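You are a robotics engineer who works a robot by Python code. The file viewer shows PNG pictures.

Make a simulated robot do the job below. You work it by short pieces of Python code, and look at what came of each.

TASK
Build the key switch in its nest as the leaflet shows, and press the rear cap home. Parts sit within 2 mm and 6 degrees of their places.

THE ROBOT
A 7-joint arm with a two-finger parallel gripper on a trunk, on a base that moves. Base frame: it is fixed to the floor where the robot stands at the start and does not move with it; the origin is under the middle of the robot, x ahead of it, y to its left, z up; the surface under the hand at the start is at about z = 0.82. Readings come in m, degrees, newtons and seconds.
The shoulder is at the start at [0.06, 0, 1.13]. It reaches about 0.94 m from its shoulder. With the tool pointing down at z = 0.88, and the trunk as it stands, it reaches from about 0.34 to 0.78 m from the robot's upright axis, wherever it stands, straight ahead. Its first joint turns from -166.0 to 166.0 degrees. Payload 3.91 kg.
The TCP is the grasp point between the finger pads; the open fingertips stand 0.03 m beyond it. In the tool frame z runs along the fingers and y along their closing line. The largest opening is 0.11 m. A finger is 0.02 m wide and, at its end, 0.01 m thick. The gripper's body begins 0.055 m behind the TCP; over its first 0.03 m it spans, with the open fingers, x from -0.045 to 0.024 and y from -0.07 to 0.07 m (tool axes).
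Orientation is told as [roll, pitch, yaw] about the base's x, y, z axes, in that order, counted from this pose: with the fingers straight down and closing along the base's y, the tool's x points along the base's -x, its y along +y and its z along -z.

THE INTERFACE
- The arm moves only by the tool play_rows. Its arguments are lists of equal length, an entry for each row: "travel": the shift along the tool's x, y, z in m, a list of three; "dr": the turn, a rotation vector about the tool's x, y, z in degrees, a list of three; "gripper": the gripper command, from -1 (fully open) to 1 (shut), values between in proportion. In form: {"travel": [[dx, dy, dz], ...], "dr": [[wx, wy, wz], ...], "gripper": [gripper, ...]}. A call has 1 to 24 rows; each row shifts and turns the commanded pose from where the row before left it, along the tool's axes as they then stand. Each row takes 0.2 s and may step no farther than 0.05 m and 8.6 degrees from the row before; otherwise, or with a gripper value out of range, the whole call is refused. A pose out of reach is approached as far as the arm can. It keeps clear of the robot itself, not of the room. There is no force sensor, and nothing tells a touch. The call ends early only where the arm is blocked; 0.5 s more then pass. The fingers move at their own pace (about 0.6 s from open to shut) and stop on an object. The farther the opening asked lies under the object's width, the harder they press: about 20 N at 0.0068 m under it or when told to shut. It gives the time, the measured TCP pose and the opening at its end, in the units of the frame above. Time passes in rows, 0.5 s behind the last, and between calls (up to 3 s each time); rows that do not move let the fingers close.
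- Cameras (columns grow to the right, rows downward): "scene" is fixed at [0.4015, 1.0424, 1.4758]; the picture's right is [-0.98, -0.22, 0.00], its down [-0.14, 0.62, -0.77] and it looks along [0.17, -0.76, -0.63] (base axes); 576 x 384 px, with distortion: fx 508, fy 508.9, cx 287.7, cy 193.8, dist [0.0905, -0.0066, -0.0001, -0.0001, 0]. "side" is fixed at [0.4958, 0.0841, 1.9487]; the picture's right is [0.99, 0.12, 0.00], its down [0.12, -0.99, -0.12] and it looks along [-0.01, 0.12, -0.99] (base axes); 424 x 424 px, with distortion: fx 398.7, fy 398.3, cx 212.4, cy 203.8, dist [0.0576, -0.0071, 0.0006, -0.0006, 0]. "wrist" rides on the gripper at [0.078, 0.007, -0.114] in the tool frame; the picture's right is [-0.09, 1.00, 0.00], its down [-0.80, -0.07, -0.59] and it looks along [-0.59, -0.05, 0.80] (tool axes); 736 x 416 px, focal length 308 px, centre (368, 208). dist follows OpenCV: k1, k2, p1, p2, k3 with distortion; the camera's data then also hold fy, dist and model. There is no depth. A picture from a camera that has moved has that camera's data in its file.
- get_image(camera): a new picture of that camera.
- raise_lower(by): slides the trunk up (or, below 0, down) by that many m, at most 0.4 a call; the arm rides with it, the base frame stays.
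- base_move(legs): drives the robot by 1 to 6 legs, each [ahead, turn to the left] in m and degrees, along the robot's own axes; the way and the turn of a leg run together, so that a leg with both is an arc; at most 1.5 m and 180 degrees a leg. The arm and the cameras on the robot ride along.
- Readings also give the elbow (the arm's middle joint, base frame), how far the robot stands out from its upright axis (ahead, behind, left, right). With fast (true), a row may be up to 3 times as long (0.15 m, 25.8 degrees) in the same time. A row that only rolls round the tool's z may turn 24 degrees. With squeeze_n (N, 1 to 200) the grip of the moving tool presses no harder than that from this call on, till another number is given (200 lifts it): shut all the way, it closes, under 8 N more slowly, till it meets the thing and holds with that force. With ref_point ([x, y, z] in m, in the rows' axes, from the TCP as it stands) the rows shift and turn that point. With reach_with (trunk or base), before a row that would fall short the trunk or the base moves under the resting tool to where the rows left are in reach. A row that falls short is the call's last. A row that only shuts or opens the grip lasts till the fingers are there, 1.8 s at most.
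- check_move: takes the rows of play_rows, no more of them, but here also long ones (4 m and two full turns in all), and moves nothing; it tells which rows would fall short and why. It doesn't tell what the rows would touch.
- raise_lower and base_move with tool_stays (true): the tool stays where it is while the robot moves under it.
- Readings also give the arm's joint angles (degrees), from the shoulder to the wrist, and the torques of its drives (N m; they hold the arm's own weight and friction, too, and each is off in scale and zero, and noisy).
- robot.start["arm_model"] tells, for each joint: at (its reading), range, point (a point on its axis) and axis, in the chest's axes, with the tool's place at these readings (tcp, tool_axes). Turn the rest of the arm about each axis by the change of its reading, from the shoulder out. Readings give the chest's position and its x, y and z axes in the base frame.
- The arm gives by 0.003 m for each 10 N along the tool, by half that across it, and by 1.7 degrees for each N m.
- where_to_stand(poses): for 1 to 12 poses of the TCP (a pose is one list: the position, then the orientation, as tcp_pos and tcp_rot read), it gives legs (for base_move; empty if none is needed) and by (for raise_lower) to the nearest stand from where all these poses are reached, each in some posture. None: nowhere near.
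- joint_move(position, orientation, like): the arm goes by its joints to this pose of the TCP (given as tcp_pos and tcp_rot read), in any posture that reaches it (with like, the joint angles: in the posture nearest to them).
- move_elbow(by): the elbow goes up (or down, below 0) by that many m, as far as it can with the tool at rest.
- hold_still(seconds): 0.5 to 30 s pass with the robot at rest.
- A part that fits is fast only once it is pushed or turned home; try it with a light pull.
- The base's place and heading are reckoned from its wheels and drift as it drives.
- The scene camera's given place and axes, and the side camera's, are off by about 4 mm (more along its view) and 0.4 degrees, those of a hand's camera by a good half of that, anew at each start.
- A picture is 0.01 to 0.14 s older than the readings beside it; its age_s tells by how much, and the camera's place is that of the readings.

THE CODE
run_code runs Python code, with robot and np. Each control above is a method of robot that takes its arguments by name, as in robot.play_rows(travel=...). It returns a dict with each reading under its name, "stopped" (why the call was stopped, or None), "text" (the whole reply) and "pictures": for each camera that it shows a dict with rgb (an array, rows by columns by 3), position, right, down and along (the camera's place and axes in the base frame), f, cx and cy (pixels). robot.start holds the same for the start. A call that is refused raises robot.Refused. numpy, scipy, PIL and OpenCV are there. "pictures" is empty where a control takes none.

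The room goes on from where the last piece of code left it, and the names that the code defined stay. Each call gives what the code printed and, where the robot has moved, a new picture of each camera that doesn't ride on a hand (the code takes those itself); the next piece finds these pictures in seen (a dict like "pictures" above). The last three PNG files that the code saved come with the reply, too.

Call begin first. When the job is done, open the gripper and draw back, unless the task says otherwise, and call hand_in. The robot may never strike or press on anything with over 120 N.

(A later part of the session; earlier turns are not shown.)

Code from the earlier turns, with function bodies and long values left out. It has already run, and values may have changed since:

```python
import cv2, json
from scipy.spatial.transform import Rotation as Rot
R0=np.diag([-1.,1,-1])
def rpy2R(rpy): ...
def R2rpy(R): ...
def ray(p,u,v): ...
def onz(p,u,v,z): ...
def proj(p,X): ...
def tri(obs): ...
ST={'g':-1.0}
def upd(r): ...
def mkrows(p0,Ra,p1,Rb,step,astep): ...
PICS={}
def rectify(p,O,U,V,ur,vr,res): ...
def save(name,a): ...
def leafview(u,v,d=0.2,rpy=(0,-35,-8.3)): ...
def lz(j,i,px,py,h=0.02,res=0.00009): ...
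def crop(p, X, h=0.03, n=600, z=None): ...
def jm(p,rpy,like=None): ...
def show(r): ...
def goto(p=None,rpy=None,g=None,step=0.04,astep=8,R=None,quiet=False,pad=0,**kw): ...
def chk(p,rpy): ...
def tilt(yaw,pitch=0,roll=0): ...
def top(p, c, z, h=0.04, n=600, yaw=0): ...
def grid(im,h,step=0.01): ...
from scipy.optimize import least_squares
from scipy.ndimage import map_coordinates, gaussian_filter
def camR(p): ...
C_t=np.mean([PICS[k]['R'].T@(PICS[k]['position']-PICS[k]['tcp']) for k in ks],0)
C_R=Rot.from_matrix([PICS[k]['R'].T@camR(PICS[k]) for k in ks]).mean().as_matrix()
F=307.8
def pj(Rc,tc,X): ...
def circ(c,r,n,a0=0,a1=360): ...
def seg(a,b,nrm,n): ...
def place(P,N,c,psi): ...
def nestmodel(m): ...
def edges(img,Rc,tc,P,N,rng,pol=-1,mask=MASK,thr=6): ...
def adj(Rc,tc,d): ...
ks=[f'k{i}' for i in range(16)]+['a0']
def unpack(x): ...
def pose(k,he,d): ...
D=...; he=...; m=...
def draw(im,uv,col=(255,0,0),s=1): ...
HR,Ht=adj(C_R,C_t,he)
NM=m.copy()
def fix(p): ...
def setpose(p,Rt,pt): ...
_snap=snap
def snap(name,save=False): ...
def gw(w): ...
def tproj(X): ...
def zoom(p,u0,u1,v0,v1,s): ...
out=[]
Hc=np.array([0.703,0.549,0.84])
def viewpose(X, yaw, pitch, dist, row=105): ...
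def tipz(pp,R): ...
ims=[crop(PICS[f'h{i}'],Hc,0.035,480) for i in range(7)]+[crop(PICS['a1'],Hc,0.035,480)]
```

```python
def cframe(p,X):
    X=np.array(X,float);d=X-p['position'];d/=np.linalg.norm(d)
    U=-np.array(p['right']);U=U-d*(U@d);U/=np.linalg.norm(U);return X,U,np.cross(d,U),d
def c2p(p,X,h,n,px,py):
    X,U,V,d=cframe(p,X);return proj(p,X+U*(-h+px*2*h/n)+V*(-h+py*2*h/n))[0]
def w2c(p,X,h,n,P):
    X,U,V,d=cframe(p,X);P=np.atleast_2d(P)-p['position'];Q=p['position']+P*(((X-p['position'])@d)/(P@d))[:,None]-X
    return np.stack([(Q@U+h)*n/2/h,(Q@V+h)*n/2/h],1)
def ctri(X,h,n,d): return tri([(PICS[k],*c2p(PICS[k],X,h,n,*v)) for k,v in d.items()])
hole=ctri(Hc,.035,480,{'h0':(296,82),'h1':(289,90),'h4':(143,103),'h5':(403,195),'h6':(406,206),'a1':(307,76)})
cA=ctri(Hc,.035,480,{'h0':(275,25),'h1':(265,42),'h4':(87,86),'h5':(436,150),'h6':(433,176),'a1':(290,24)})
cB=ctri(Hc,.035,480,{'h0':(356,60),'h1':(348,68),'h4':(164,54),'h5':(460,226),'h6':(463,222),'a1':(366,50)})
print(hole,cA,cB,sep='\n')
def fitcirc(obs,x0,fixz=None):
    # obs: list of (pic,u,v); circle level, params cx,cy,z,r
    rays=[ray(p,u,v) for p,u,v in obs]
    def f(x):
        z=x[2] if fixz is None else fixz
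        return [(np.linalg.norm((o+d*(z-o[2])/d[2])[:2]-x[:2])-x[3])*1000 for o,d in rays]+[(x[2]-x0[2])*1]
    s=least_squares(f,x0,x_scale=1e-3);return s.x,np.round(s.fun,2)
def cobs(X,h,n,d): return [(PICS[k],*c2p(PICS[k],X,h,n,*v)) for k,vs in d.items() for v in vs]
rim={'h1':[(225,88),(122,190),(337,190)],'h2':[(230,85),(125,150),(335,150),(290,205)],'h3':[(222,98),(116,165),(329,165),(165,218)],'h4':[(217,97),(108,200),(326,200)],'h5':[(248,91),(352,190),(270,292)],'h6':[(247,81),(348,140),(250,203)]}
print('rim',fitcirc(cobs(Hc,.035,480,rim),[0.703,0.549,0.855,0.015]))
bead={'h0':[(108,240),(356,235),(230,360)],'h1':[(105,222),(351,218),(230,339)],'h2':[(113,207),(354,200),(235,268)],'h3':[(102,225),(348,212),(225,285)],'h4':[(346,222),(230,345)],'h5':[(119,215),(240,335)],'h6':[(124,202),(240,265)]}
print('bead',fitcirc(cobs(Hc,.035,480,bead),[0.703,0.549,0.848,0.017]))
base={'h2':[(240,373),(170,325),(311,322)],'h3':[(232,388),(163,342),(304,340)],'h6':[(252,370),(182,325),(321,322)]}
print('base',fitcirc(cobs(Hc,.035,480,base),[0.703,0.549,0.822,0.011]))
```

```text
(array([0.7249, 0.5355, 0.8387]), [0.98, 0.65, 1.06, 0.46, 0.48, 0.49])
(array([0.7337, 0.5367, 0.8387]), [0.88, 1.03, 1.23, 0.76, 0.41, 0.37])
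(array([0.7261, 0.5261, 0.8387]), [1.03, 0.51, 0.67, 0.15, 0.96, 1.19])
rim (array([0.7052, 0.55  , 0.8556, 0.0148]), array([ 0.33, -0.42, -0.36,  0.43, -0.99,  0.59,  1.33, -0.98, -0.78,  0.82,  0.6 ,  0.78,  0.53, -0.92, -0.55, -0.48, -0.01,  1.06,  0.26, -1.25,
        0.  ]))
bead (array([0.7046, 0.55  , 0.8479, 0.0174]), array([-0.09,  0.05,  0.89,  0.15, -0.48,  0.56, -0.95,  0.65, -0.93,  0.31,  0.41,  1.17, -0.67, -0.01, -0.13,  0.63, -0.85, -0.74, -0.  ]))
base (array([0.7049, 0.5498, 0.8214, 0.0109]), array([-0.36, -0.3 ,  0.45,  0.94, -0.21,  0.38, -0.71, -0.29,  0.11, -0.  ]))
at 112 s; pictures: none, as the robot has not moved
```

```python
def cat(*L): return np.vstack([l[0] for l in L]),np.vstack([l[1] for l in L])
def chan(p,c='g',s=0.7):
    a=p['rgb'].astype(float)
    a={'r':a[...,0],'g':a.mean(2),'b':a[...,2],'rb':a[...,0]-a[...,2]}[c];return gaussian_filter(a,s)
def fit2d(p,PN,x0,c='g',pol=1,rngs=(4,2.5,1.5,1.5),free=(1,1,0,1),mask=None,thr=5):
    # x=[cx,cy,cz,yaw]
    img=chan(p,c);Rc=camR(p);tc=p['position'];x=np.array(x0,float);free=np.array(free,bool);sc=np.array([1e-3,1e-3,1e-3,1.])
    for rng in rngs:
        P,N=place(*PN,x[:3],x[3]);ok,q,n=edges(img,Rc,tc,P,N,rng,pol,mask,thr)
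        def f(d):
            y=x.copy();y[free]+=d*sc[free];P,N=place(*PN,y[:3],y[3]);return np.concatenate([((pj(Rc,tc,P[ok])-q[ok])*n[ok]).sum(1),d*0.01])
        s=least_squares(f,np.zeros(free.sum()),loss='cauchy',f_scale=0.4);x[free]+=s.x*sc[free]
    return x,(int(ok.sum()),len(ok),round(float(np.median(np.abs(s.fun))),2))
def over(p,X,P,h=0.035,n=700,col=(255,0,0)):
    im=crop(p,X,h,n).copy()
    if P is not None: draw(im,w2c(p,X,h,n,P),col)
    return im
def intool(p,X): return p['Rt'].T@(np.array(X)-p['pt'])
# housing frame: origin at base centre, +x along the tab
TAB=cat(seg([.0312,-.0065,.0173],[.0312,.0065,.0173],[1,0,0],10),seg([.019,.0065,.0173],[.0312,.0065,.0173],[0,1,0],10),seg([.019,-.0065,.0173],[.0312,-.0065,.0173],[0,-1,0],10))
HOUS=cat(TAB,circ([0,0,.0265],.0174,60),circ([0,0,.0342],.0148,60),circ([.0248,0,.0173],.0026,12))
goto([0.70,0.54,0.93],R=tilt(60),quiet=True)
goto([0.7048,0.550,0.91],R=tilt(144),g=gw(0.07),quiet=True)
goto([0.7048,0.550,0.895],pad=2);p=snap('h7')
save('z',over(p,Hc,place(*HOUS,[0.7048,0.550,0.8214],-36)[0],n=900))
```

```text
t 116.4 pos [0.705, 0.5503, 0.8953] rot [0.2, 0.0, 144.0] err [0.2 0.3 0.3] [-0.16  0.12  0.  ] w 0.0702 stop None q [3.4, 65.6, 40.2, 71.1, -43.7, 58.6, -86.8] tq [-0.29, -18.3, 4.76, -3.63, -0.03, -0.1, 0.0]
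at 116 s; pictures: scene, side, z.png
```

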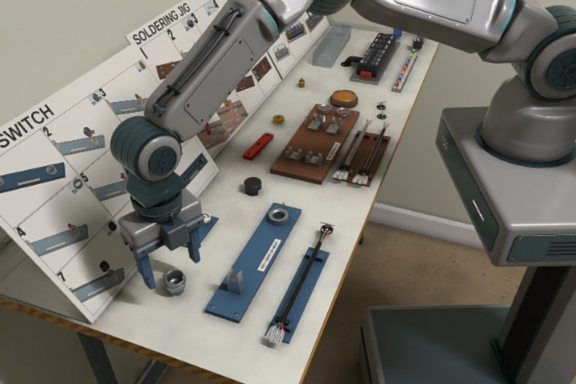

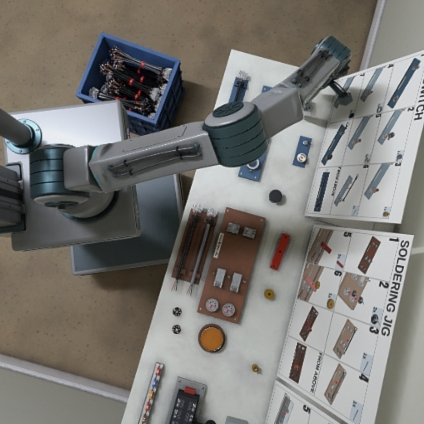

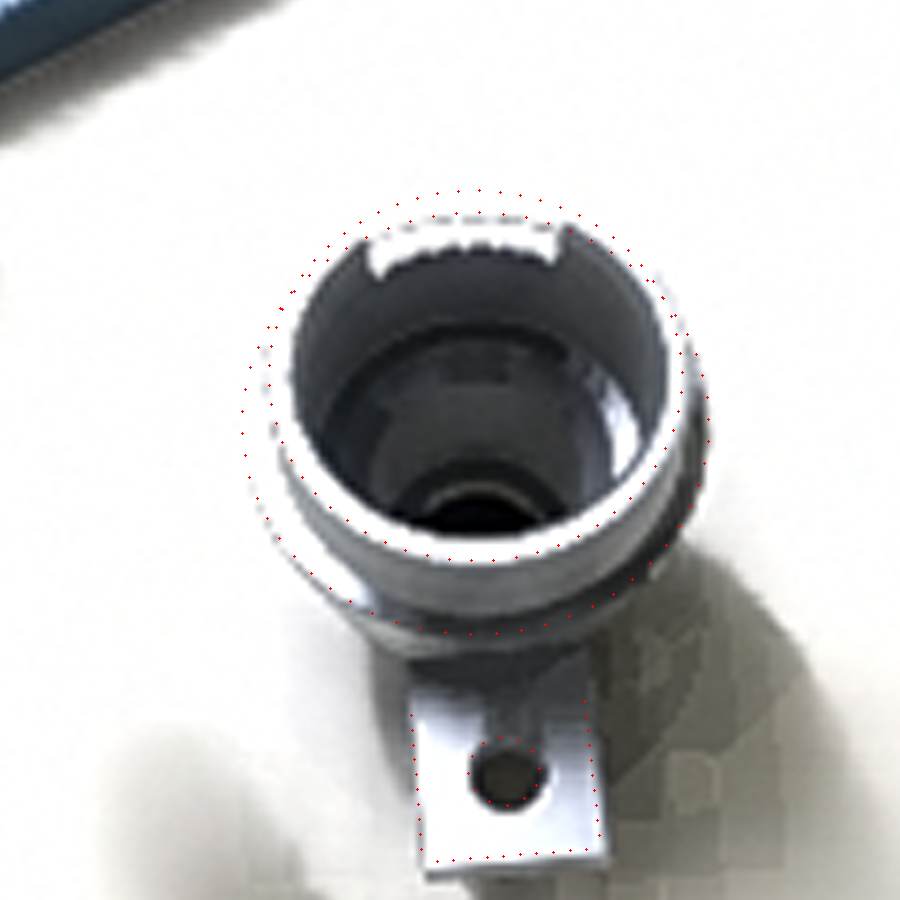

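```python
goto([0.7048,0.550,0.8720],step=0.01,pad=2);p=snap('h8')
a=over(p,Hc,place(*HOUS,[0.7048,0.550,0.8214],-36)[0])
goto(g=1,pad=7,squeeze_n=15);p=snap('h9')
b=over(p,Hc,place(*HOUS,[0.7048,0.550,0.8214],-36)[0])
save('z',np.hstack([a,b]))
```

```text
t 117.5 pos [0.7045, 0.5493, 0.8725] rot [0.2, 0.0, 144.0] err [-0.3 -0.7  0.5] [-0.16  0.12  0.  ] w 0.0702 stop None q [2.8, 67.5, 39.2, 70.9, -44.5, 56.7, -86.3] tq [-0.35, -18.54, 4.6, -3.73, 0.02, -0.07, -0.04]
t 120.7 pos [0.705, 0.5491, 0.8726] rot [0.2, 0.0, 144.2] err [ 0.2 -0.9  0.6] [-0.16  0.12  0.2 ] w 0.0342 stop None q [2.8, 67.6, 39.2, 70.7, -44.4, 56.8, -86.6] tq [-0.28, -17.99, 4.47, -3.56, -0.01, 0.07, -0.05]
at 121 s; pictures: scene, side, z.png
```

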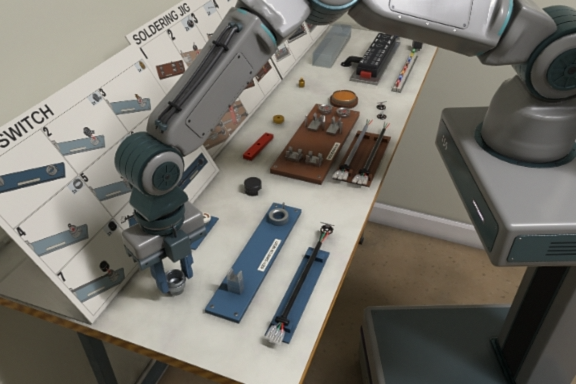

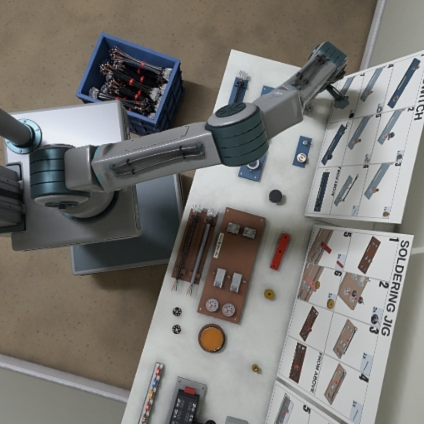

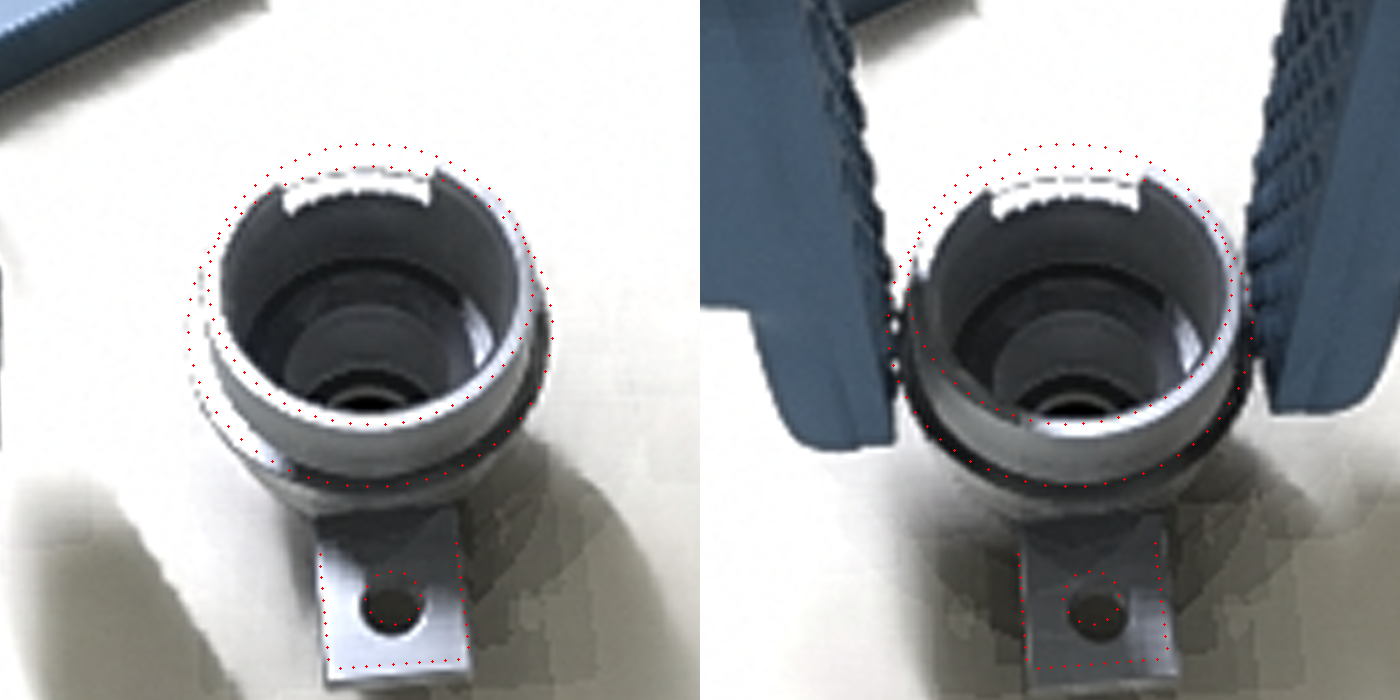

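```python
goto([0.7048,0.550,0.885],step=0.005,quiet=True)
goto([0.7048,0.550,0.94],step=0.02);p=snap('h10')
NC=np.array([NM[0],NM[1]]);PSI=NM[2];ZP=NM[3];ZR=NM[4]
goto([NC[0],NC[1],0.94],R=tilt(PSI+90),step=0.03,astep=6,quiet=True)
goto([NC[0]-0.0005,NC[1]-0.0003,0.905],step=0.015,pad=2);p=snap('h11')
X=[NC[0],NC[1],0.85]
ims=[crop(PICS[k],[NC[0]-0.0037,NC[1]-0.0245,0.845],0.02,400) for k in ['k0','k3','k4','k6','k8','k9','k12','k13']]
save('z2',np.vstack([np.hstack(ims[:4]),np.hstack(ims[4:])]))
save('z',draw(zoom(p,250,500,0,230,5),proj(p,nestmodel(NM)[0])-[250,0],s=5))
```

```text
t 122.7 pos [0.7039, 0.5508, 0.9412] rot [0.2, 0.0, 144.2] err [-0.9  0.8  1.2] [-0.16  0.12  0.2 ] w 0.0342 stop None q [3.8, 61.6, 41.3, 71.3, -41.3, 62.0, -87.9] tq [-0.84, -17.87, 4.83, -4.27, 0.1, 0.05, -0.08]
t 126.3 pos [0.5808, 0.355, 0.9068] rot [0.3, 0.0, 81.8] err [-0.1  0.1  1.8] [0.04 0.3  0.4 ] w 0.0342 stop None q [16.0, 39.3, 25.3, 118.4, -33.0, 29.5, -33.4] tq [-0.33, -13.32, 2.12, -2.77, 0.06, 0.04, -0.06]
at 126 s; pictures: scene, side, z2.png, z.png
```

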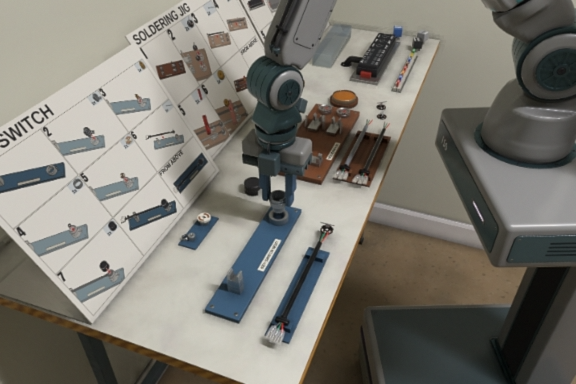

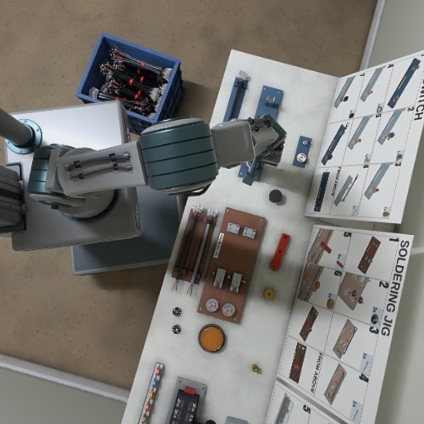

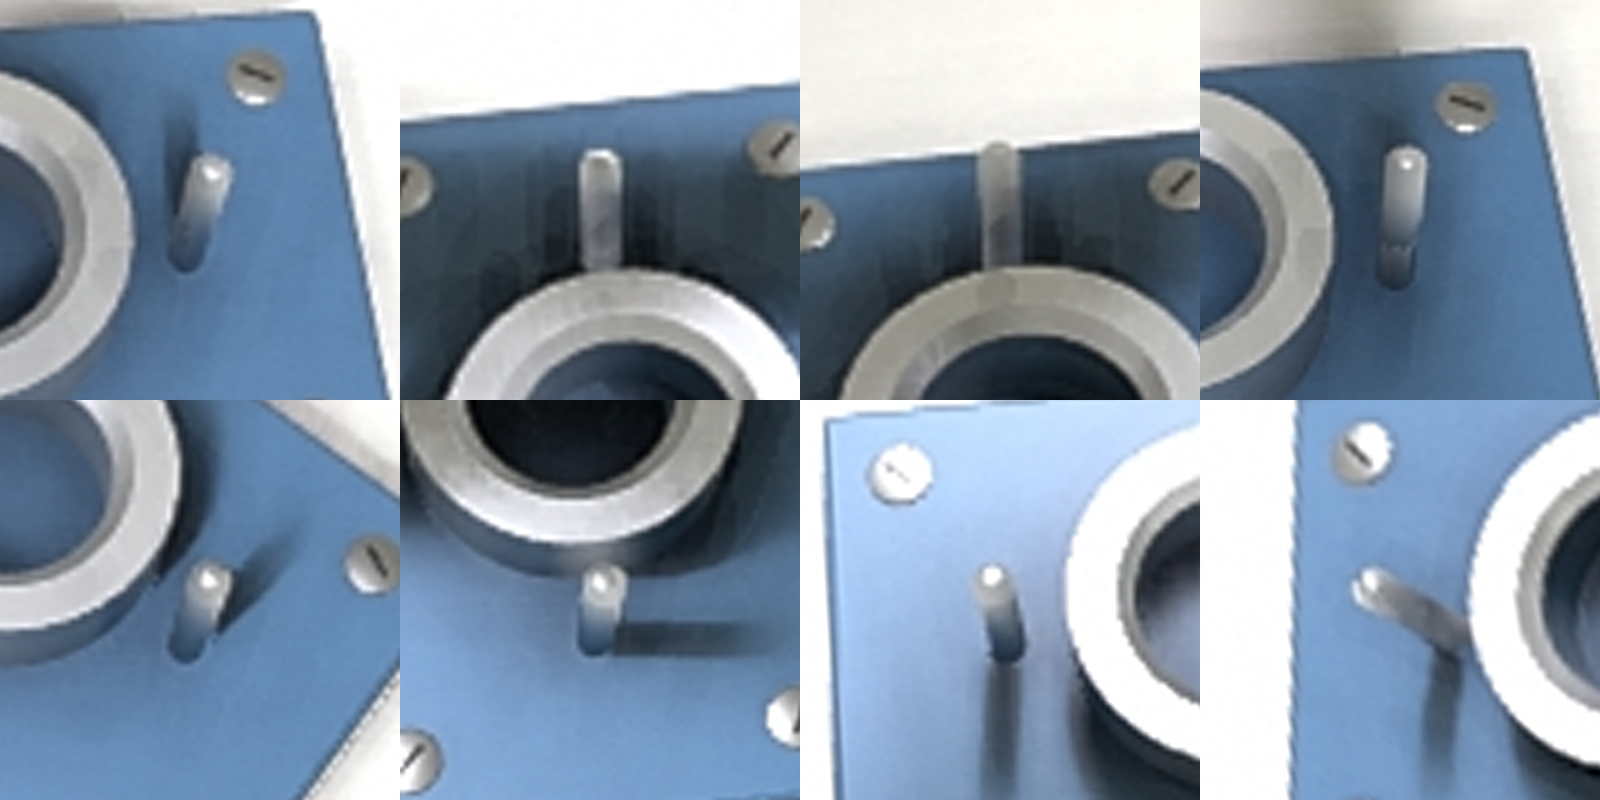

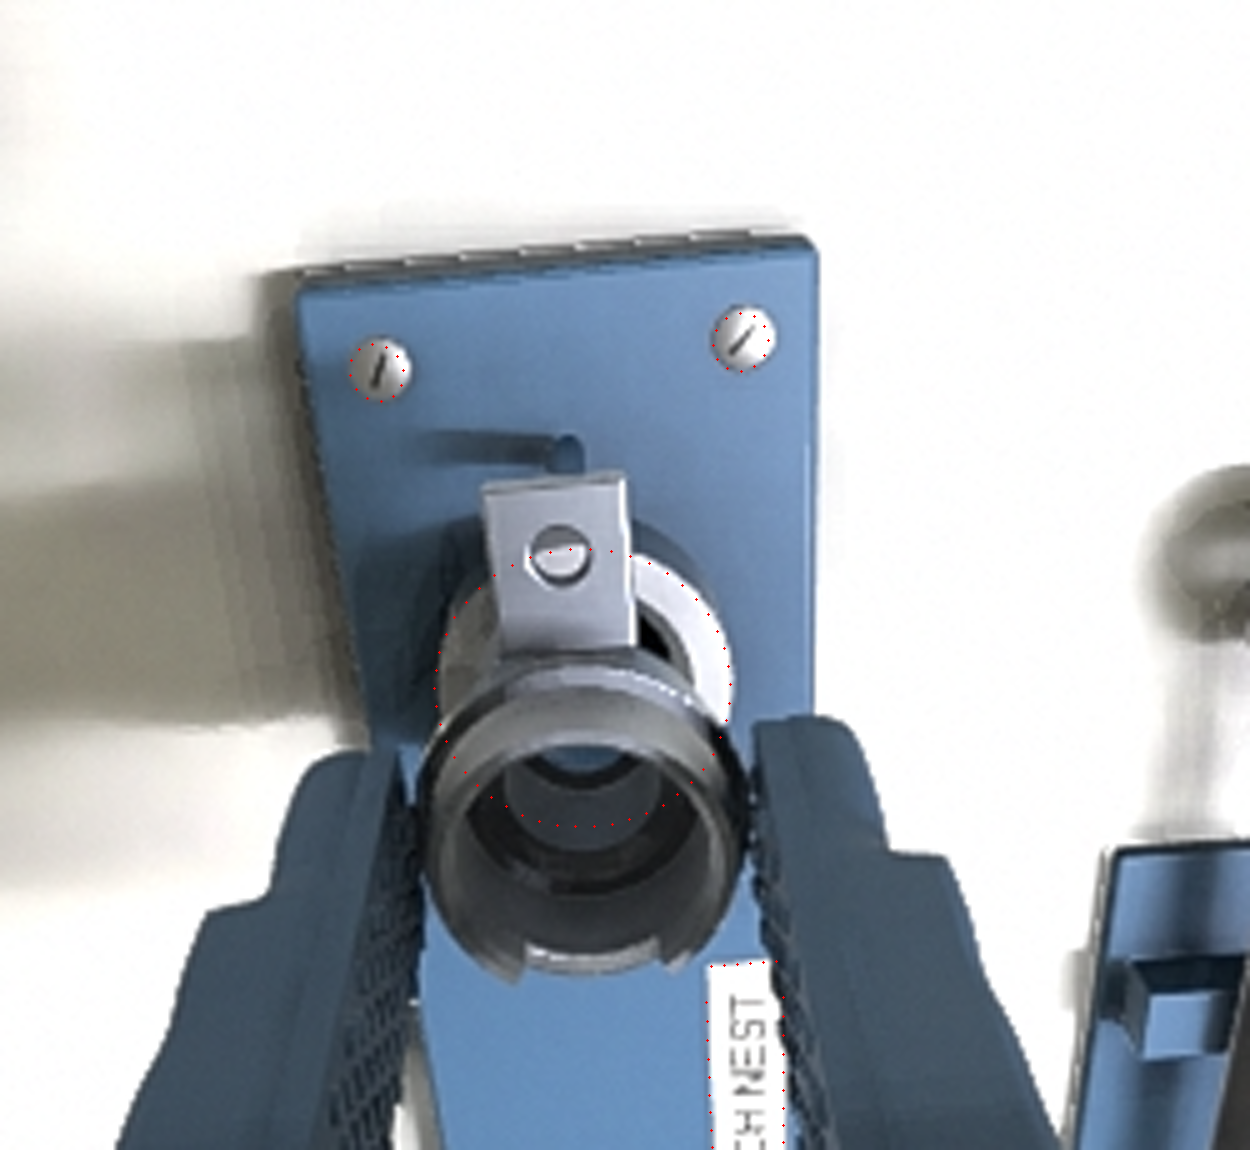

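```python
pin=ctri([NC[0]-0.0037,NC[1]-0.0245,0.845],0.02,400,dict(k0=(211,173),k3=(201,168),k4=(200,162),k6=(206,166),k8=(211,183),k9=(205,184),k12=(193,184),k13=(173,188)))
Rn=Rot.from_euler('z',PSI,degrees=True).as_matrix();N0=np.array([NC[0],NC[1],0])
def innest(X): return Rn.T@(np.array(X)-N0)
print(pin,innest(pin[0]))
def gmask(w):
    M=np.ones((416,736),np.uint8)
    cv2.fillPoly(M,[np.array([[0,416],[0,300],[130,250],[620,222],[736,300],[736,416]])],0)
    for s in(-1,1):
        pts=[[x,s*(w/2+d)+0.0005,z] for x in(-.011,.011) for d,z in[(-.0005,.031),(.012,.031),(-.0005,-.05),(.024,-.05),(.015,.005)]]
        cv2.fillConvexPoly(M,cv2.convexHull(tproj(pts).round().astype(np.int32)),0)
    return M
def locate(p,ring=False,held=None,extra=None,verbose=True):
    img=chan(p,'r');P,N=nestmodel(NM)
    if not ring: P,N=P[48:],N[48:]
    M=gmask(p['w'])
    if held is not None:
        for H in held: cv2.fillConvexPoly(M,cv2.convexHull(tproj(H).round().astype(np.int32)),0)
    if 'pt0' not in p: p['pt0']=p['pt'].copy();p['Rt0']=p['Rt'].copy()
    def ps(d):
        Rt=Rot.from_rotvec(d[3:]).as_matrix()@p['Rt0'];pt=p['pt0']+d[:3];return Rt,pt
    def cs(d):
        Rt,pt=ps(d);return Rt@HR,pt+Rt@Ht
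    d0=np.array([.0005,.0002,0,0,-0.002,0]);d=d0.copy();sg=np.array([.0007]*3+[.002]*3)
    for rng in(3.5,2,1.5,1.5):
        ok,q,n=edges(img,*cs(d),P,N,rng,-1,M)
        def f(z):
            e=((pj(*cs(d0+z*sg),P[ok])-q[ok])*n[ok]).sum(1)/0.3
            return np.concatenate([np.sign(e)*1.5*np.sqrt(np.log1p((e/1.5)**2)),z])
        s=least_squares(f,(d-d0)/sg);d=d0+s.x*sg
    setpose(p,*ps(d))
    if verbose: print('locate n',ok.sum(),'med',np.median(np.abs(s.fun[:-6])).round(2) if ok.sum() else None,'d',(d[:3]*1e3).round(2),np.degrees(d[3:]).round(2),'tcp in nest',innest(p['pt']),'rpy',R2rpy(p['Rt']).round(2))
    return p
def toolpic():
    Rc=HR;return {'position':Ht,'right':Rc[:,0],'down':Rc[:,1],'along':Rc[:,2],'f':F,'cx':368.,'cy':208.}
def held_cyl(r,z0,z1): return np.vstack([circ([0,0,z0],r,24)[0],circ([0,0,z1],r,24)[0]])
p=locate(PICS['h11'],held=[held_cyl(.019,.015,.052)])
# in-hand model: level frame under the tool
Rl=p['Rt']@R0.T
def lev(p):
    # picture expressed in a frame riding with the tool: z up, x ahead (tool -x), origin TCP
    q=dict(p);q['position']=R0@Ht;q['right'],q['down'],q['along']=(R0@HR).T;return q
q=lev(p);PICS['q']=q
zb=0.8214-0.8722
im=over(q,[-0.008,0,-0.028],place(*HOUS,[-0.0005,0.0005,zb],180)[0],h=0.03,n=1000)
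save('z',im)
```

```text
(array([0.5777, 0.3304, 0.851 ]), [0.14, 0.36, 0.3, 0.07, 0.17, 0.19, 0.26, 0.04]) [ 0.     -0.0251  0.851 ]
locate n 32 med 0.57 d [0.51 0.26 0.13] [ 0.02 -0.08  0.12] tcp in nest [ 0.0008 -0.0005  0.9063] rpy [ 0.23 -0.02 81.95]
at 126 s; pictures: z.png
```

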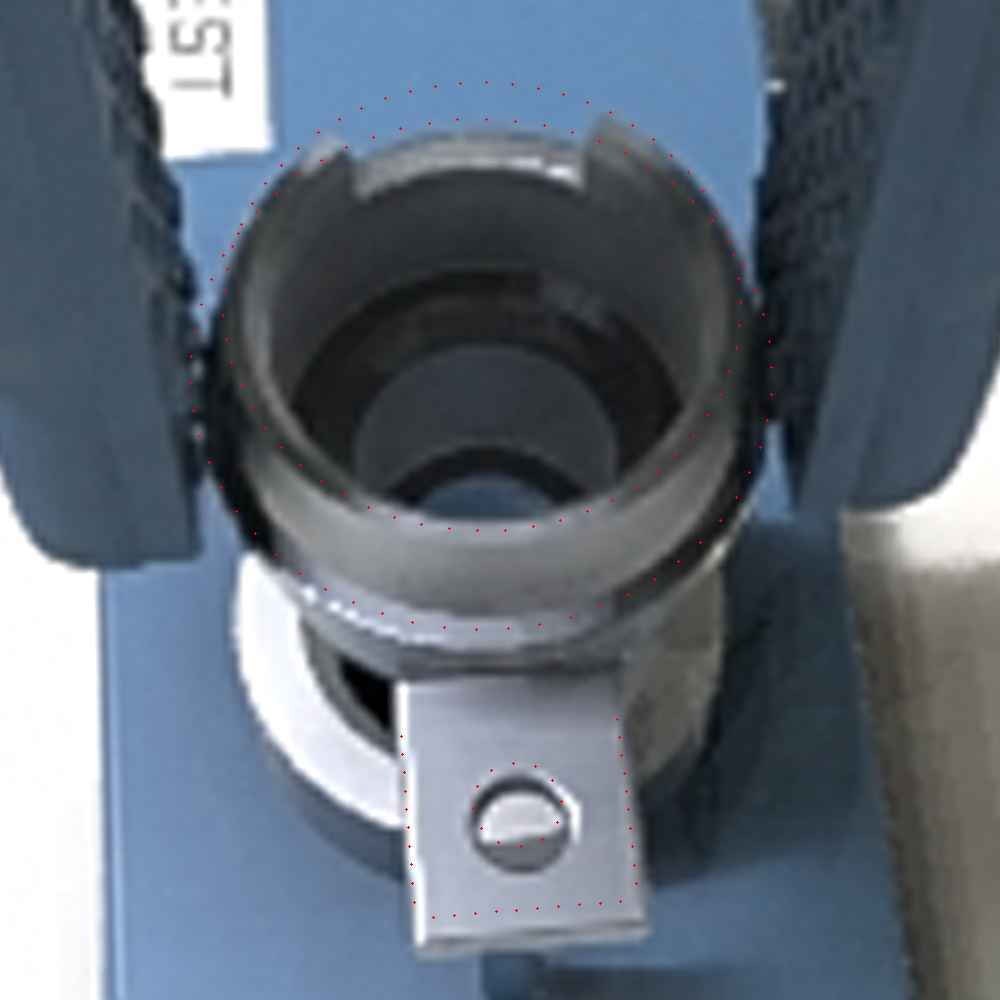

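```python
def nest2w(x,y,z): return N0+Rn@np.array([x,y,z])
def servo(tgt,R,held=None,n=3,tol=0.0004,ring=False,name='sv',gain=0.8,step=0.01,usez=True,rot=True):
    # tgt: wanted true TCP place (base axes); ST['off'] holds command minus truth
    off=ST.get('off',np.array([-.001,-.0007,0]));ro=ST.get('roff',np.zeros(3))
    for i in range(n):
        goto(tgt+off,R=Rot.from_rotvec(ro).as_matrix()@R,step=step,pad=2,quiet=True)
        p=locate(snap(name),ring=ring,held=held,verbose=False)
        e=tgt-p['pt'];er=Rot.from_matrix(R@p['Rt'].T).as_rotvec()
        print('servo',i,'err nest mm',(Rn.T@e*1e3).round(2),'rot',np.degrees(er).round(2),'off',(off*1e3).round(1),'w',ST['w'])
        if not usez: e[2]=0
        if (np.abs(e[:2]).max()<tol and abs(e[2])<2*tol) or i==n-1: break
        off=off+gain*e
        if rot: ro=np.clip(ro+0.5*er,-0.008,0.008)
    ST['off']=off;ST['roff']=ro
    return p
HH=[held_cyl(.019,.015,.052)]
p=servo(nest2w(0.0003,0.001,0.898),tilt(PSI+90),held=HH)
def seatover(p,dz=0,n=700):
    return over(p,nest2w(0,-0.008,0.85),np.vstack([place(*HOUS,nest2w(0,0,ZP+dz),PSI-90)[0],nestmodel(NM)[0][48:72]]),h=0.04,n=n)
save('z',seatover(p,p['pt'][2]-0.0512-ZP,1000))
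```

```text
servo 0 err nest mm [-1.09  1.16 -1.19] rot [ 0.03 -0.23 -0.56] off [-1.  -0.7  0. ] w 0.0342
servo 1 err nest mm [ 0.13  0.32 -0.57] rot [-0.05  0.29 -0.09] off [-1.7  0.3 -1. ] w 0.0342
at 128 s; pictures: scene, side, z.png
```

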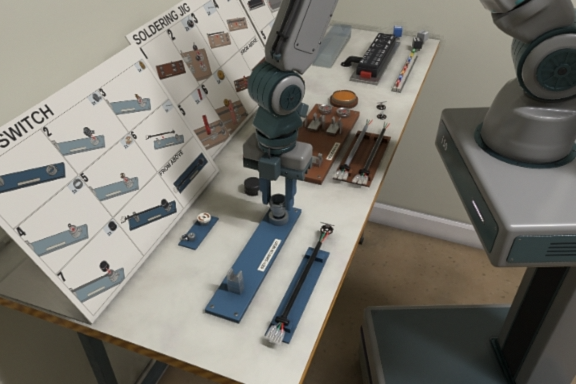

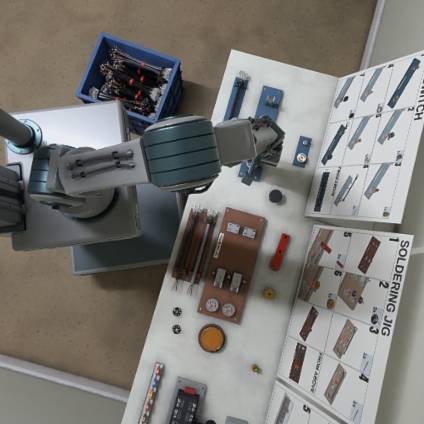

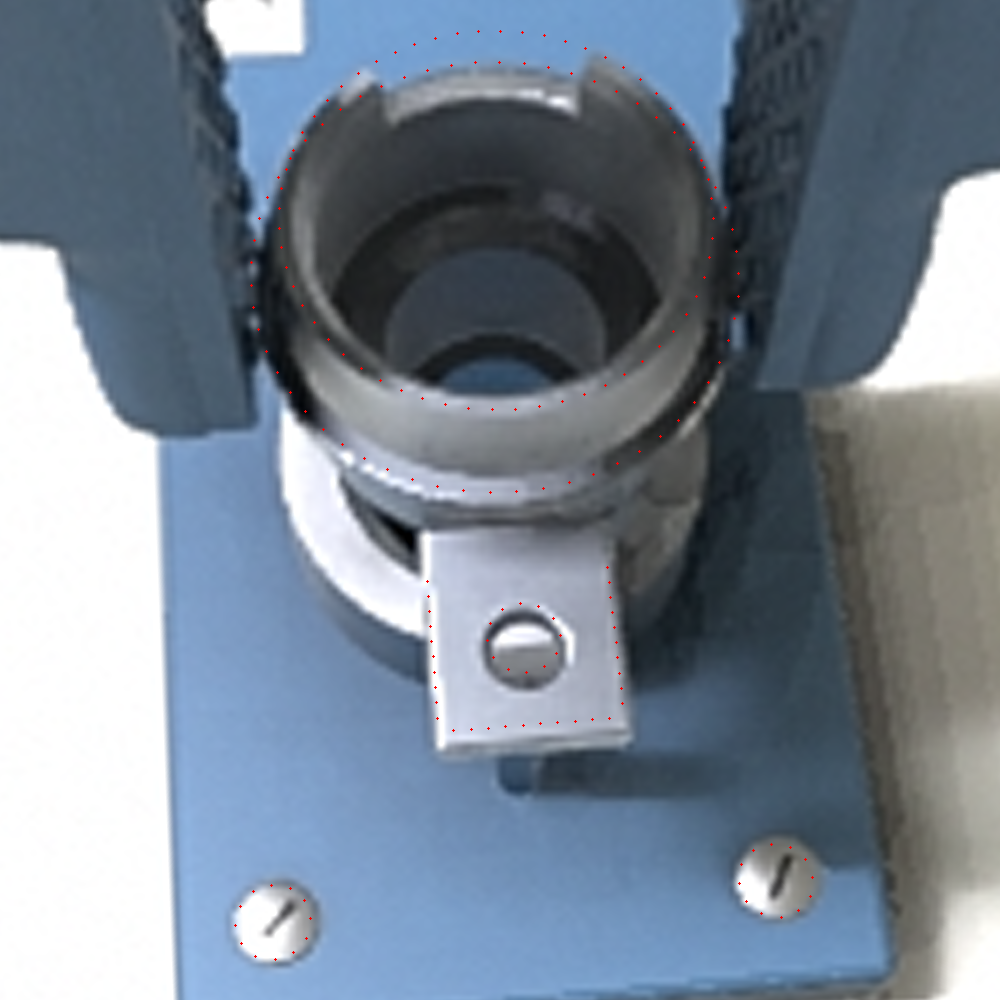

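```python
out=[]
for z in [0.890,0.885,0.8812]:
    p=servo(nest2w(0.0003,0.0013,z),tilt(PSI+90),held=HH,n=1,step=0.002)
    out.append(seatover(p,p['pt'][2]-0.0512-ZP,620));show(ST['r'])
save('z',np.hstack(out))
```

```text
servo 0 err nest mm [-0.12 -0.93 -0.09] rot [-0.03  0.21 -0.03] off [-1.7  0.3 -1. ] w 0.0342
t 129.5 pos [0.5808, 0.3572, 0.8901] rot [-0.1, -0.1, 81.4] err [0.7 0.4 1.1] [0.07 0.   0.27] w 0.0342 stop None q [13.8, 41.1, 23.0, 118.4, -34.5, 26.9, -31.2] tq [-1.0, -13.39, 2.11, -3.04, 0.09, -0.03, -0.05]
servo 0 err nest mm [-0.19 -0.79  0.78] rot [-0.03  0.31  0.  ] off [-1.7  0.3 -1. ] w 0.0342
t 130.6 pos [0.5805, 0.3571, 0.8844] rot [-0.3, 0.0, 81.4] err [0.4 0.3 0.4] [-0.06 -0.18  0.27] w 0.0342 stop None q [13.3, 41.7, 22.4, 118.3, -34.9, 26.2, -30.8] tq [-0.79, -13.4, 2.15, -2.6, 0.0, -0.13, -0.04]
servo 0 err nest mm [-0.65 -0.37 -1.65] rot [-0.05  0.17  0.01] off [-1.7  0.3 -1. ] w 0.0342
t 131.5 pos [0.5798, 0.3566, 0.8836] rot [0.0, -0.1, 81.4] err [-0.3 -0.2  3.4] [0.08 0.1  0.27] w 0.0342 stop None q [13.2, 42.0, 22.2, 118.2, -35.0, 26.1, -30.8] tq [-0.94, -12.07, 2.12, -2.56, 0.08, -0.28, -0.06]
at 132 s; pictures: scene, side, z.png
```

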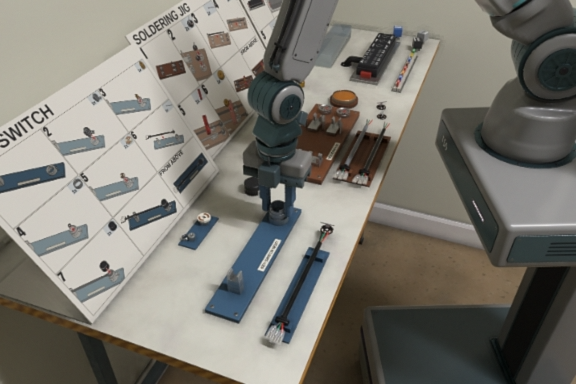

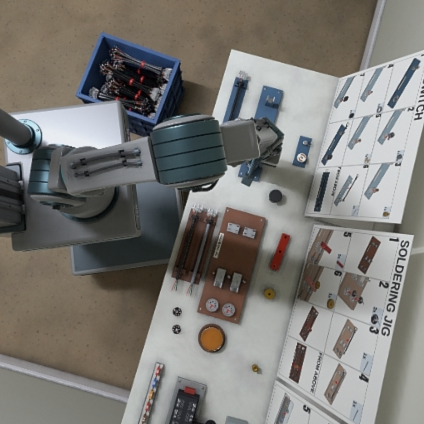

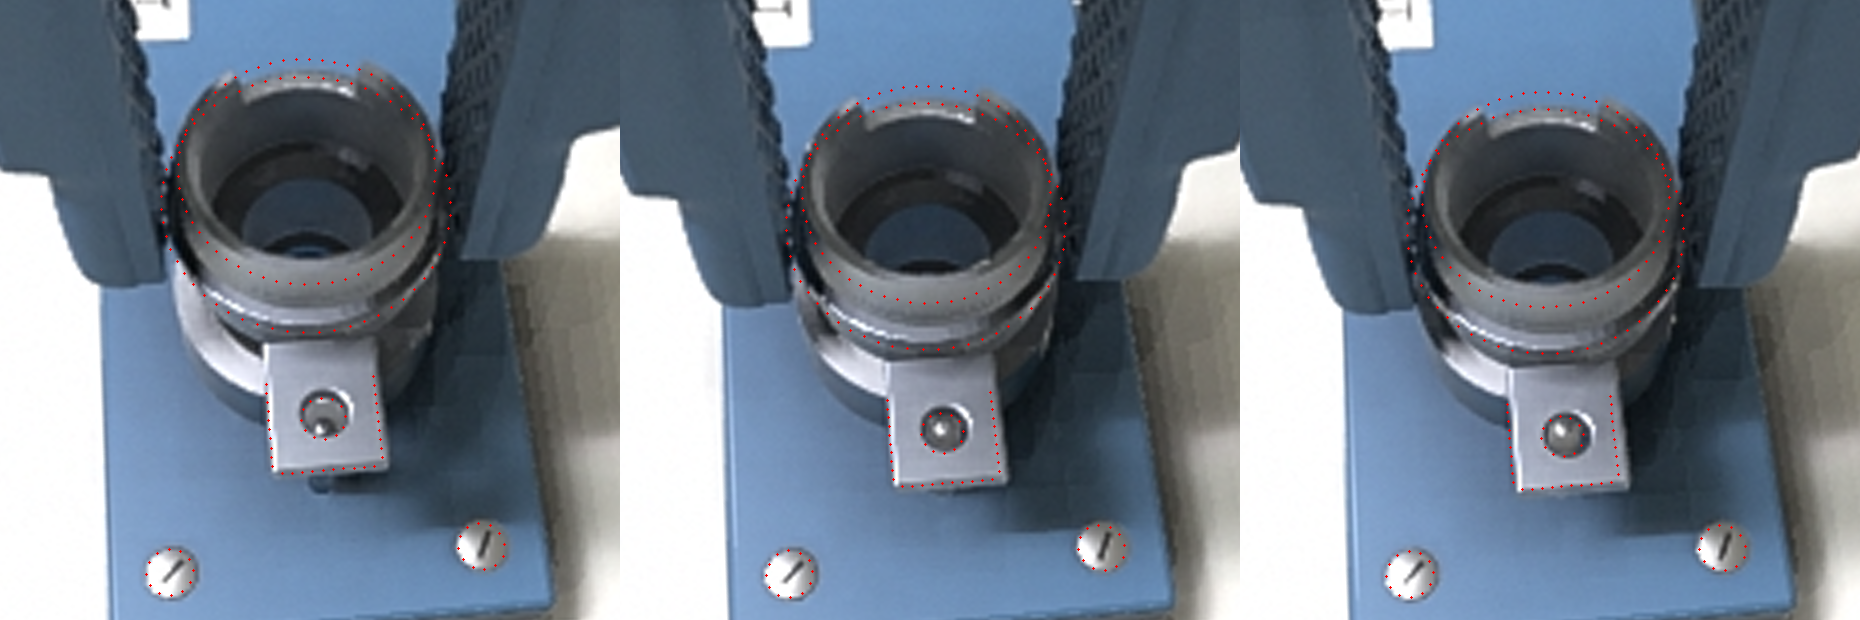

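```python
def sideview(p,c,h=0.025,n=620,zc=None):
    # picture on the upright plane through the axis c, facing the camera
    d=np.array([c[0],c[1],0])-p['position']*[1,1,0];d/=np.linalg.norm(d);U=np.cross(d,[0,0,1.])
    return rectify(p,[c[0],c[1],zc],U,[0,0,-1.],(-h,h),(-h,h),2*h/n)[:n,:n].copy()
out=[]
for k in ['h2','h3','h6']:
    P=np.vstack([circ([0.7048,0.55,0.8214+z],r,70)[0] for r,z in[(.0109,0),(.0148,.011),(.0148,.0342),(.0174,.0265)]])
    out.append(over(PICS[k],Hc,P,h=0.028,n=620))
save('z',np.hstack(out))
```

```text
at 132 s; pictures: z.png
```

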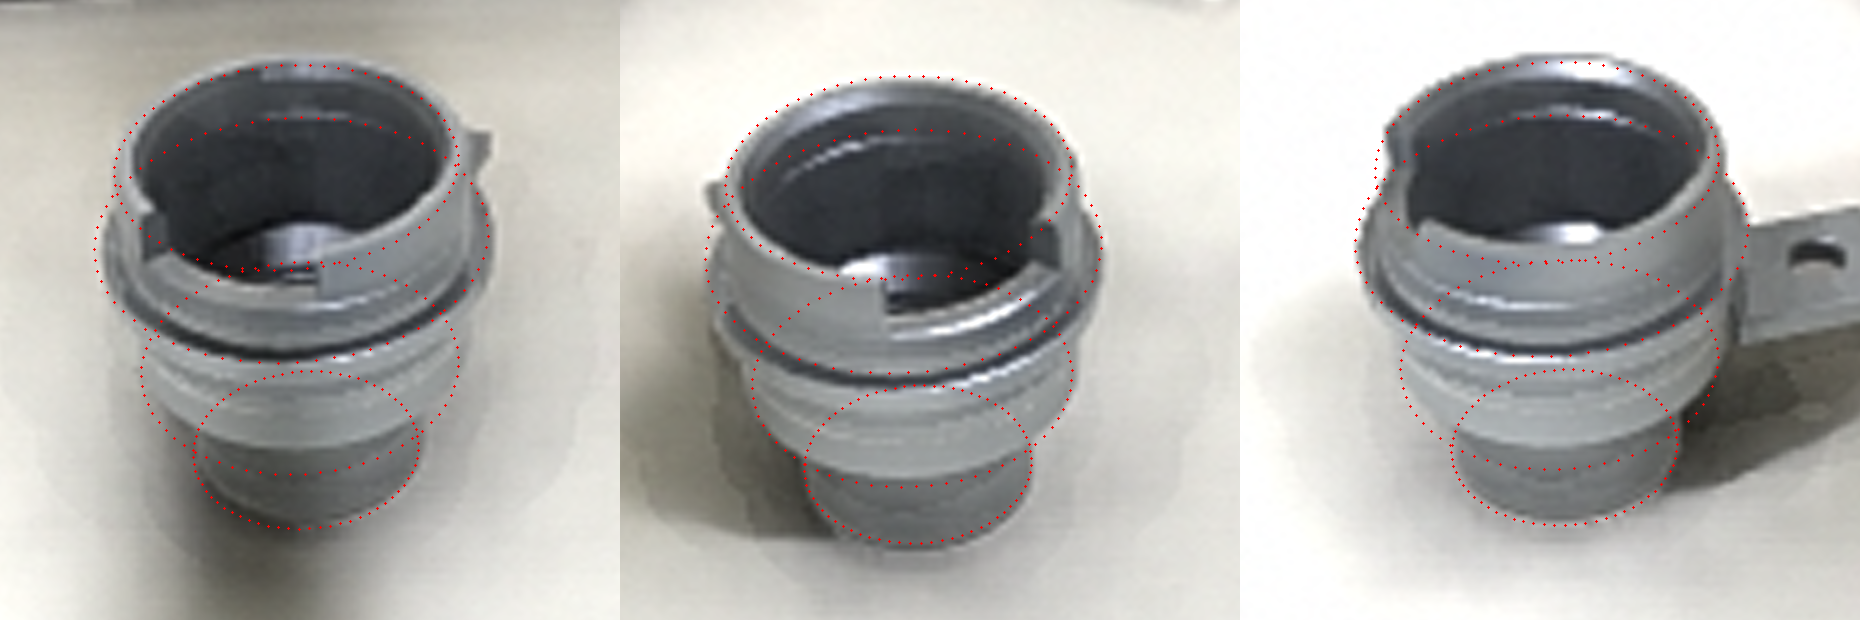

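```python
p=servo(nest2w(0.0,0.0003,0.8825),tilt(PSI+90),held=HH,n=1,step=0.002);a=seatover(p,0,620);show(ST['r'])
goto(g=gw(0.05),pad=3);p=locate(snap('h12'),held=HH);b=seatover(p,0,620)
goto(ST['cp']+[0,0,0.02],pad=1,step=0.01);p=locate(snap('h13'),held=HH);c=seatover(p,0,620)
save('z',np.hstack([a,b,c]))
```

```text
servo 0 err nest mm [-0.91 -1.36 -0.27] rot [-0.07  0.24  0.01] off [-1.7  0.3 -1. ] w 0.0342
t 132.2 pos [0.5798, 0.3565, 0.8836] rot [-0.1, -0.1, 81.4] err [0.1 0.6 2.1] [0.07 0.   0.27] w 0.0342 stop None q [13.3, 41.9, 22.3, 118.2, -35.0, 26.1, -30.8] tq [-0.85, -12.67, 1.8, -2.46, 0.04, -0.19, -0.05]
t 133.7 pos [0.5801, 0.3569, 0.8814] rot [0.0, -0.1, 81.4] err [ 0.4  1.  -0.1] [0.08 0.1  0.27] w 0.0503 stop None q [13.1, 42.0, 22.1, 118.4, -35.1, 25.8, -30.6] tq [-0.98, -13.56, 1.63, -2.47, -0.04, -0.07, 0.01]
locate n 39 med 0.55 d [ 1.31 -0.25 -0.37] [-0.04 -0.1   0.06] tcp in nest [0.0001 0.0014 0.8816] rpy [-0.15 -0.11 81.44]
t 134.5 pos [0.5798, 0.3559, 0.9017] rot [-0.3, -0.2, 81.3] err [0.1 0.  0.2] [ 0.14 -0.21  0.17] w 0.0503 stop None q [14.8, 39.5, 24.1, 118.8, -33.5, 28.0, -32.1] tq [-0.71, -12.62, 2.26, -3.04, 0.13, 0.11, -0.09]
locate n 44 med 0.53 d [ 0.36 -0.14 -0.18] [ 0.   -0.07  0.07] tcp in nest [-0.0005  0.0004  0.9015] rpy [-0.32 -0.23 81.38]
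at 135 s; pictures: scene, side, z.png
```

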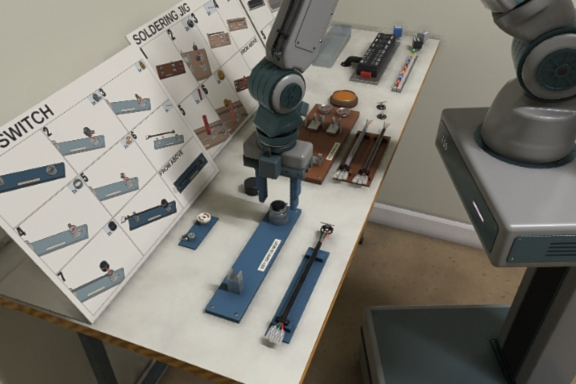

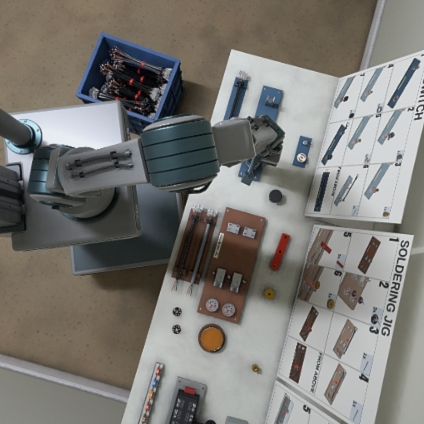

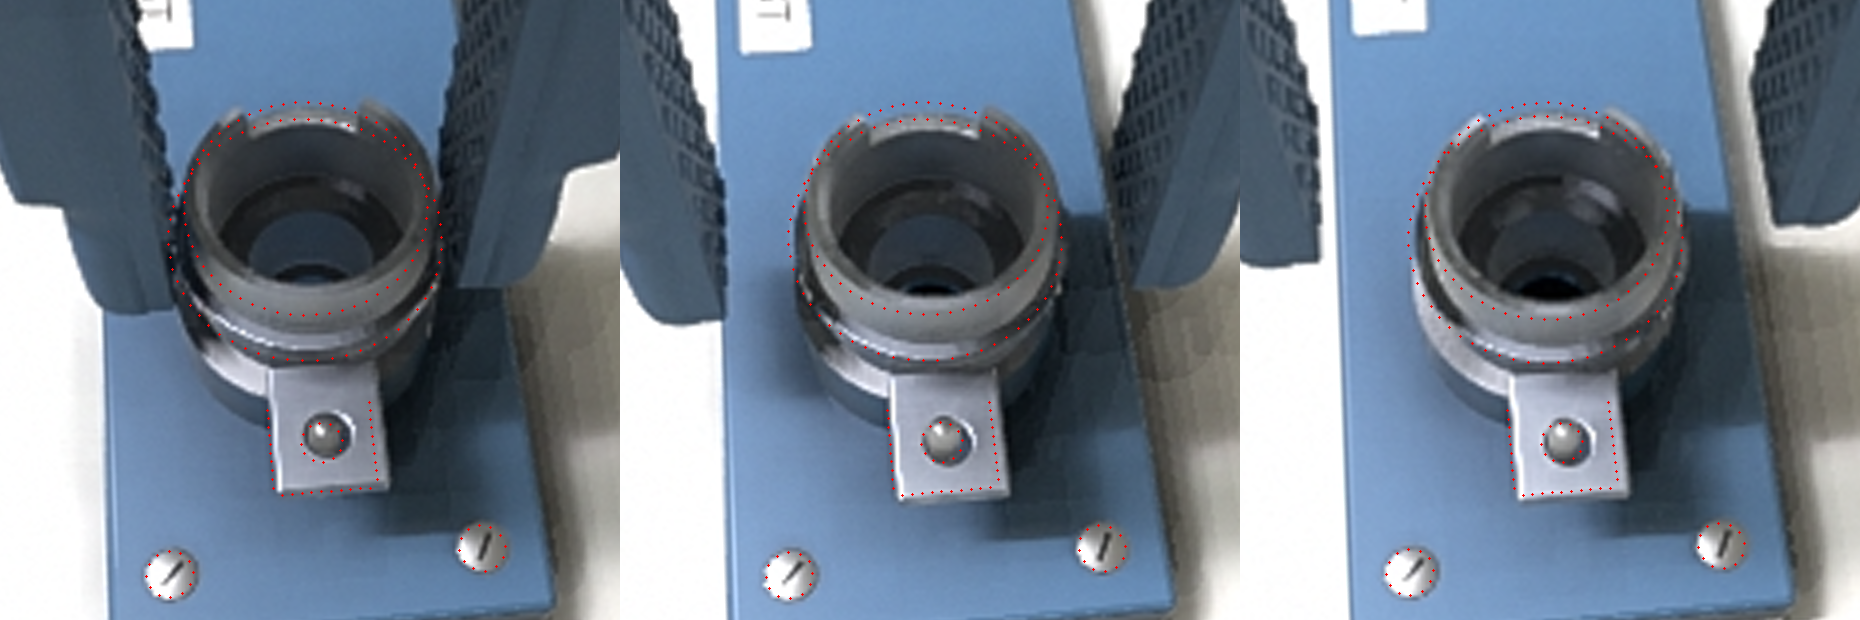

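```python
goto([NC[0],NC[1],0.93],g=-1,quiet=True)
HN=nest2w(0,0,0.85)
HW=np.vstack([circ([NC[0],NC[1],z],.019,24)[0] for z in(.83,.866)])
def wmask(p): return [(HW-p['pt'])@p['Rt']]
for i,(y,pi,dist,row) in enumerate([(PSI+90,17,0.185,105),(PSI,17,0.185,105),(PSI,0,0.18,105),(PSI,-45,0.19,80),(PSI-90,-30,0.19,90),(PSI-90,5,0.18,105)]):
    pp,R=viewpose(HN,y,pi,dist,row);print(pp,tipz(pp,R))
    goto(pp,R=R,pad=2,quiet=True);p=snap(f'n{i}');locate(p,held=wmask(p))
ims=[crop(PICS[f'n{i}'],HN,0.03,620) for i in range(6)]
save('z',np.vstack([np.hstack(ims[:3]),np.hstack(ims[3:])]))
```

```text
[0.5898 0.3916 0.904 ] 0.8723691814845718
locate n 50 med 0.42 d [1.05 0.12 1.06] [-0.05 -0.13  0.07] tcp in nest [0.0048 0.0381 0.9055] rpy [-0.24 16.97 81.46]
[0.6177 0.3468 0.904 ] 0.8723691814845718
locate n 81 med 0.38 d [ 1.04 -0.14 -0.42] [-0.08 -0.14  0.12] tcp in nest [ 0.0384 -0.0009  0.9044] rpy [-0.24 16.92 -8.24]
[0.602  0.3491 0.9077] 0.8777299501867368
locate n 76 med 0.42 d [0.26 0.17 0.32] [ 0.04 -0.14  0.01] tcp in nest [ 0.0225 -0.0024  0.908 ] rpy [-0.09  0.04 -8.34]
[0.553  0.3556 0.9222] 0.893932645241563
locate n 45 med 0.54 d [ 1.62  0.28 -0.79] [ 0.1  -0.14  0.08] tcp in nest [-0.0262 -0.0025  0.9215] rpy [ -0.13 -45.11  -7.84]
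[0.5798 0.3678 0.9233] 0.8923211644207509
locate n 0 med None d [0.5 0.2 0. ] [ 0.   -0.11  0.  ] tcp in nest [-0.0032  0.0135  0.9228] rpy [  0.14 -29.96 -98.37]
[0.5745 0.3297 0.9057] 0.8748977296171587
locate n 30 med 1.29 d [-0.21 -0.61 -0.4 ] [-0.02 -0.09  0.  ] tcp in nest [-0.0019 -0.0239  0.9057] rpy [  0.09   4.99 -98.09]
at 148 s; pictures: scene, side, z.png
```

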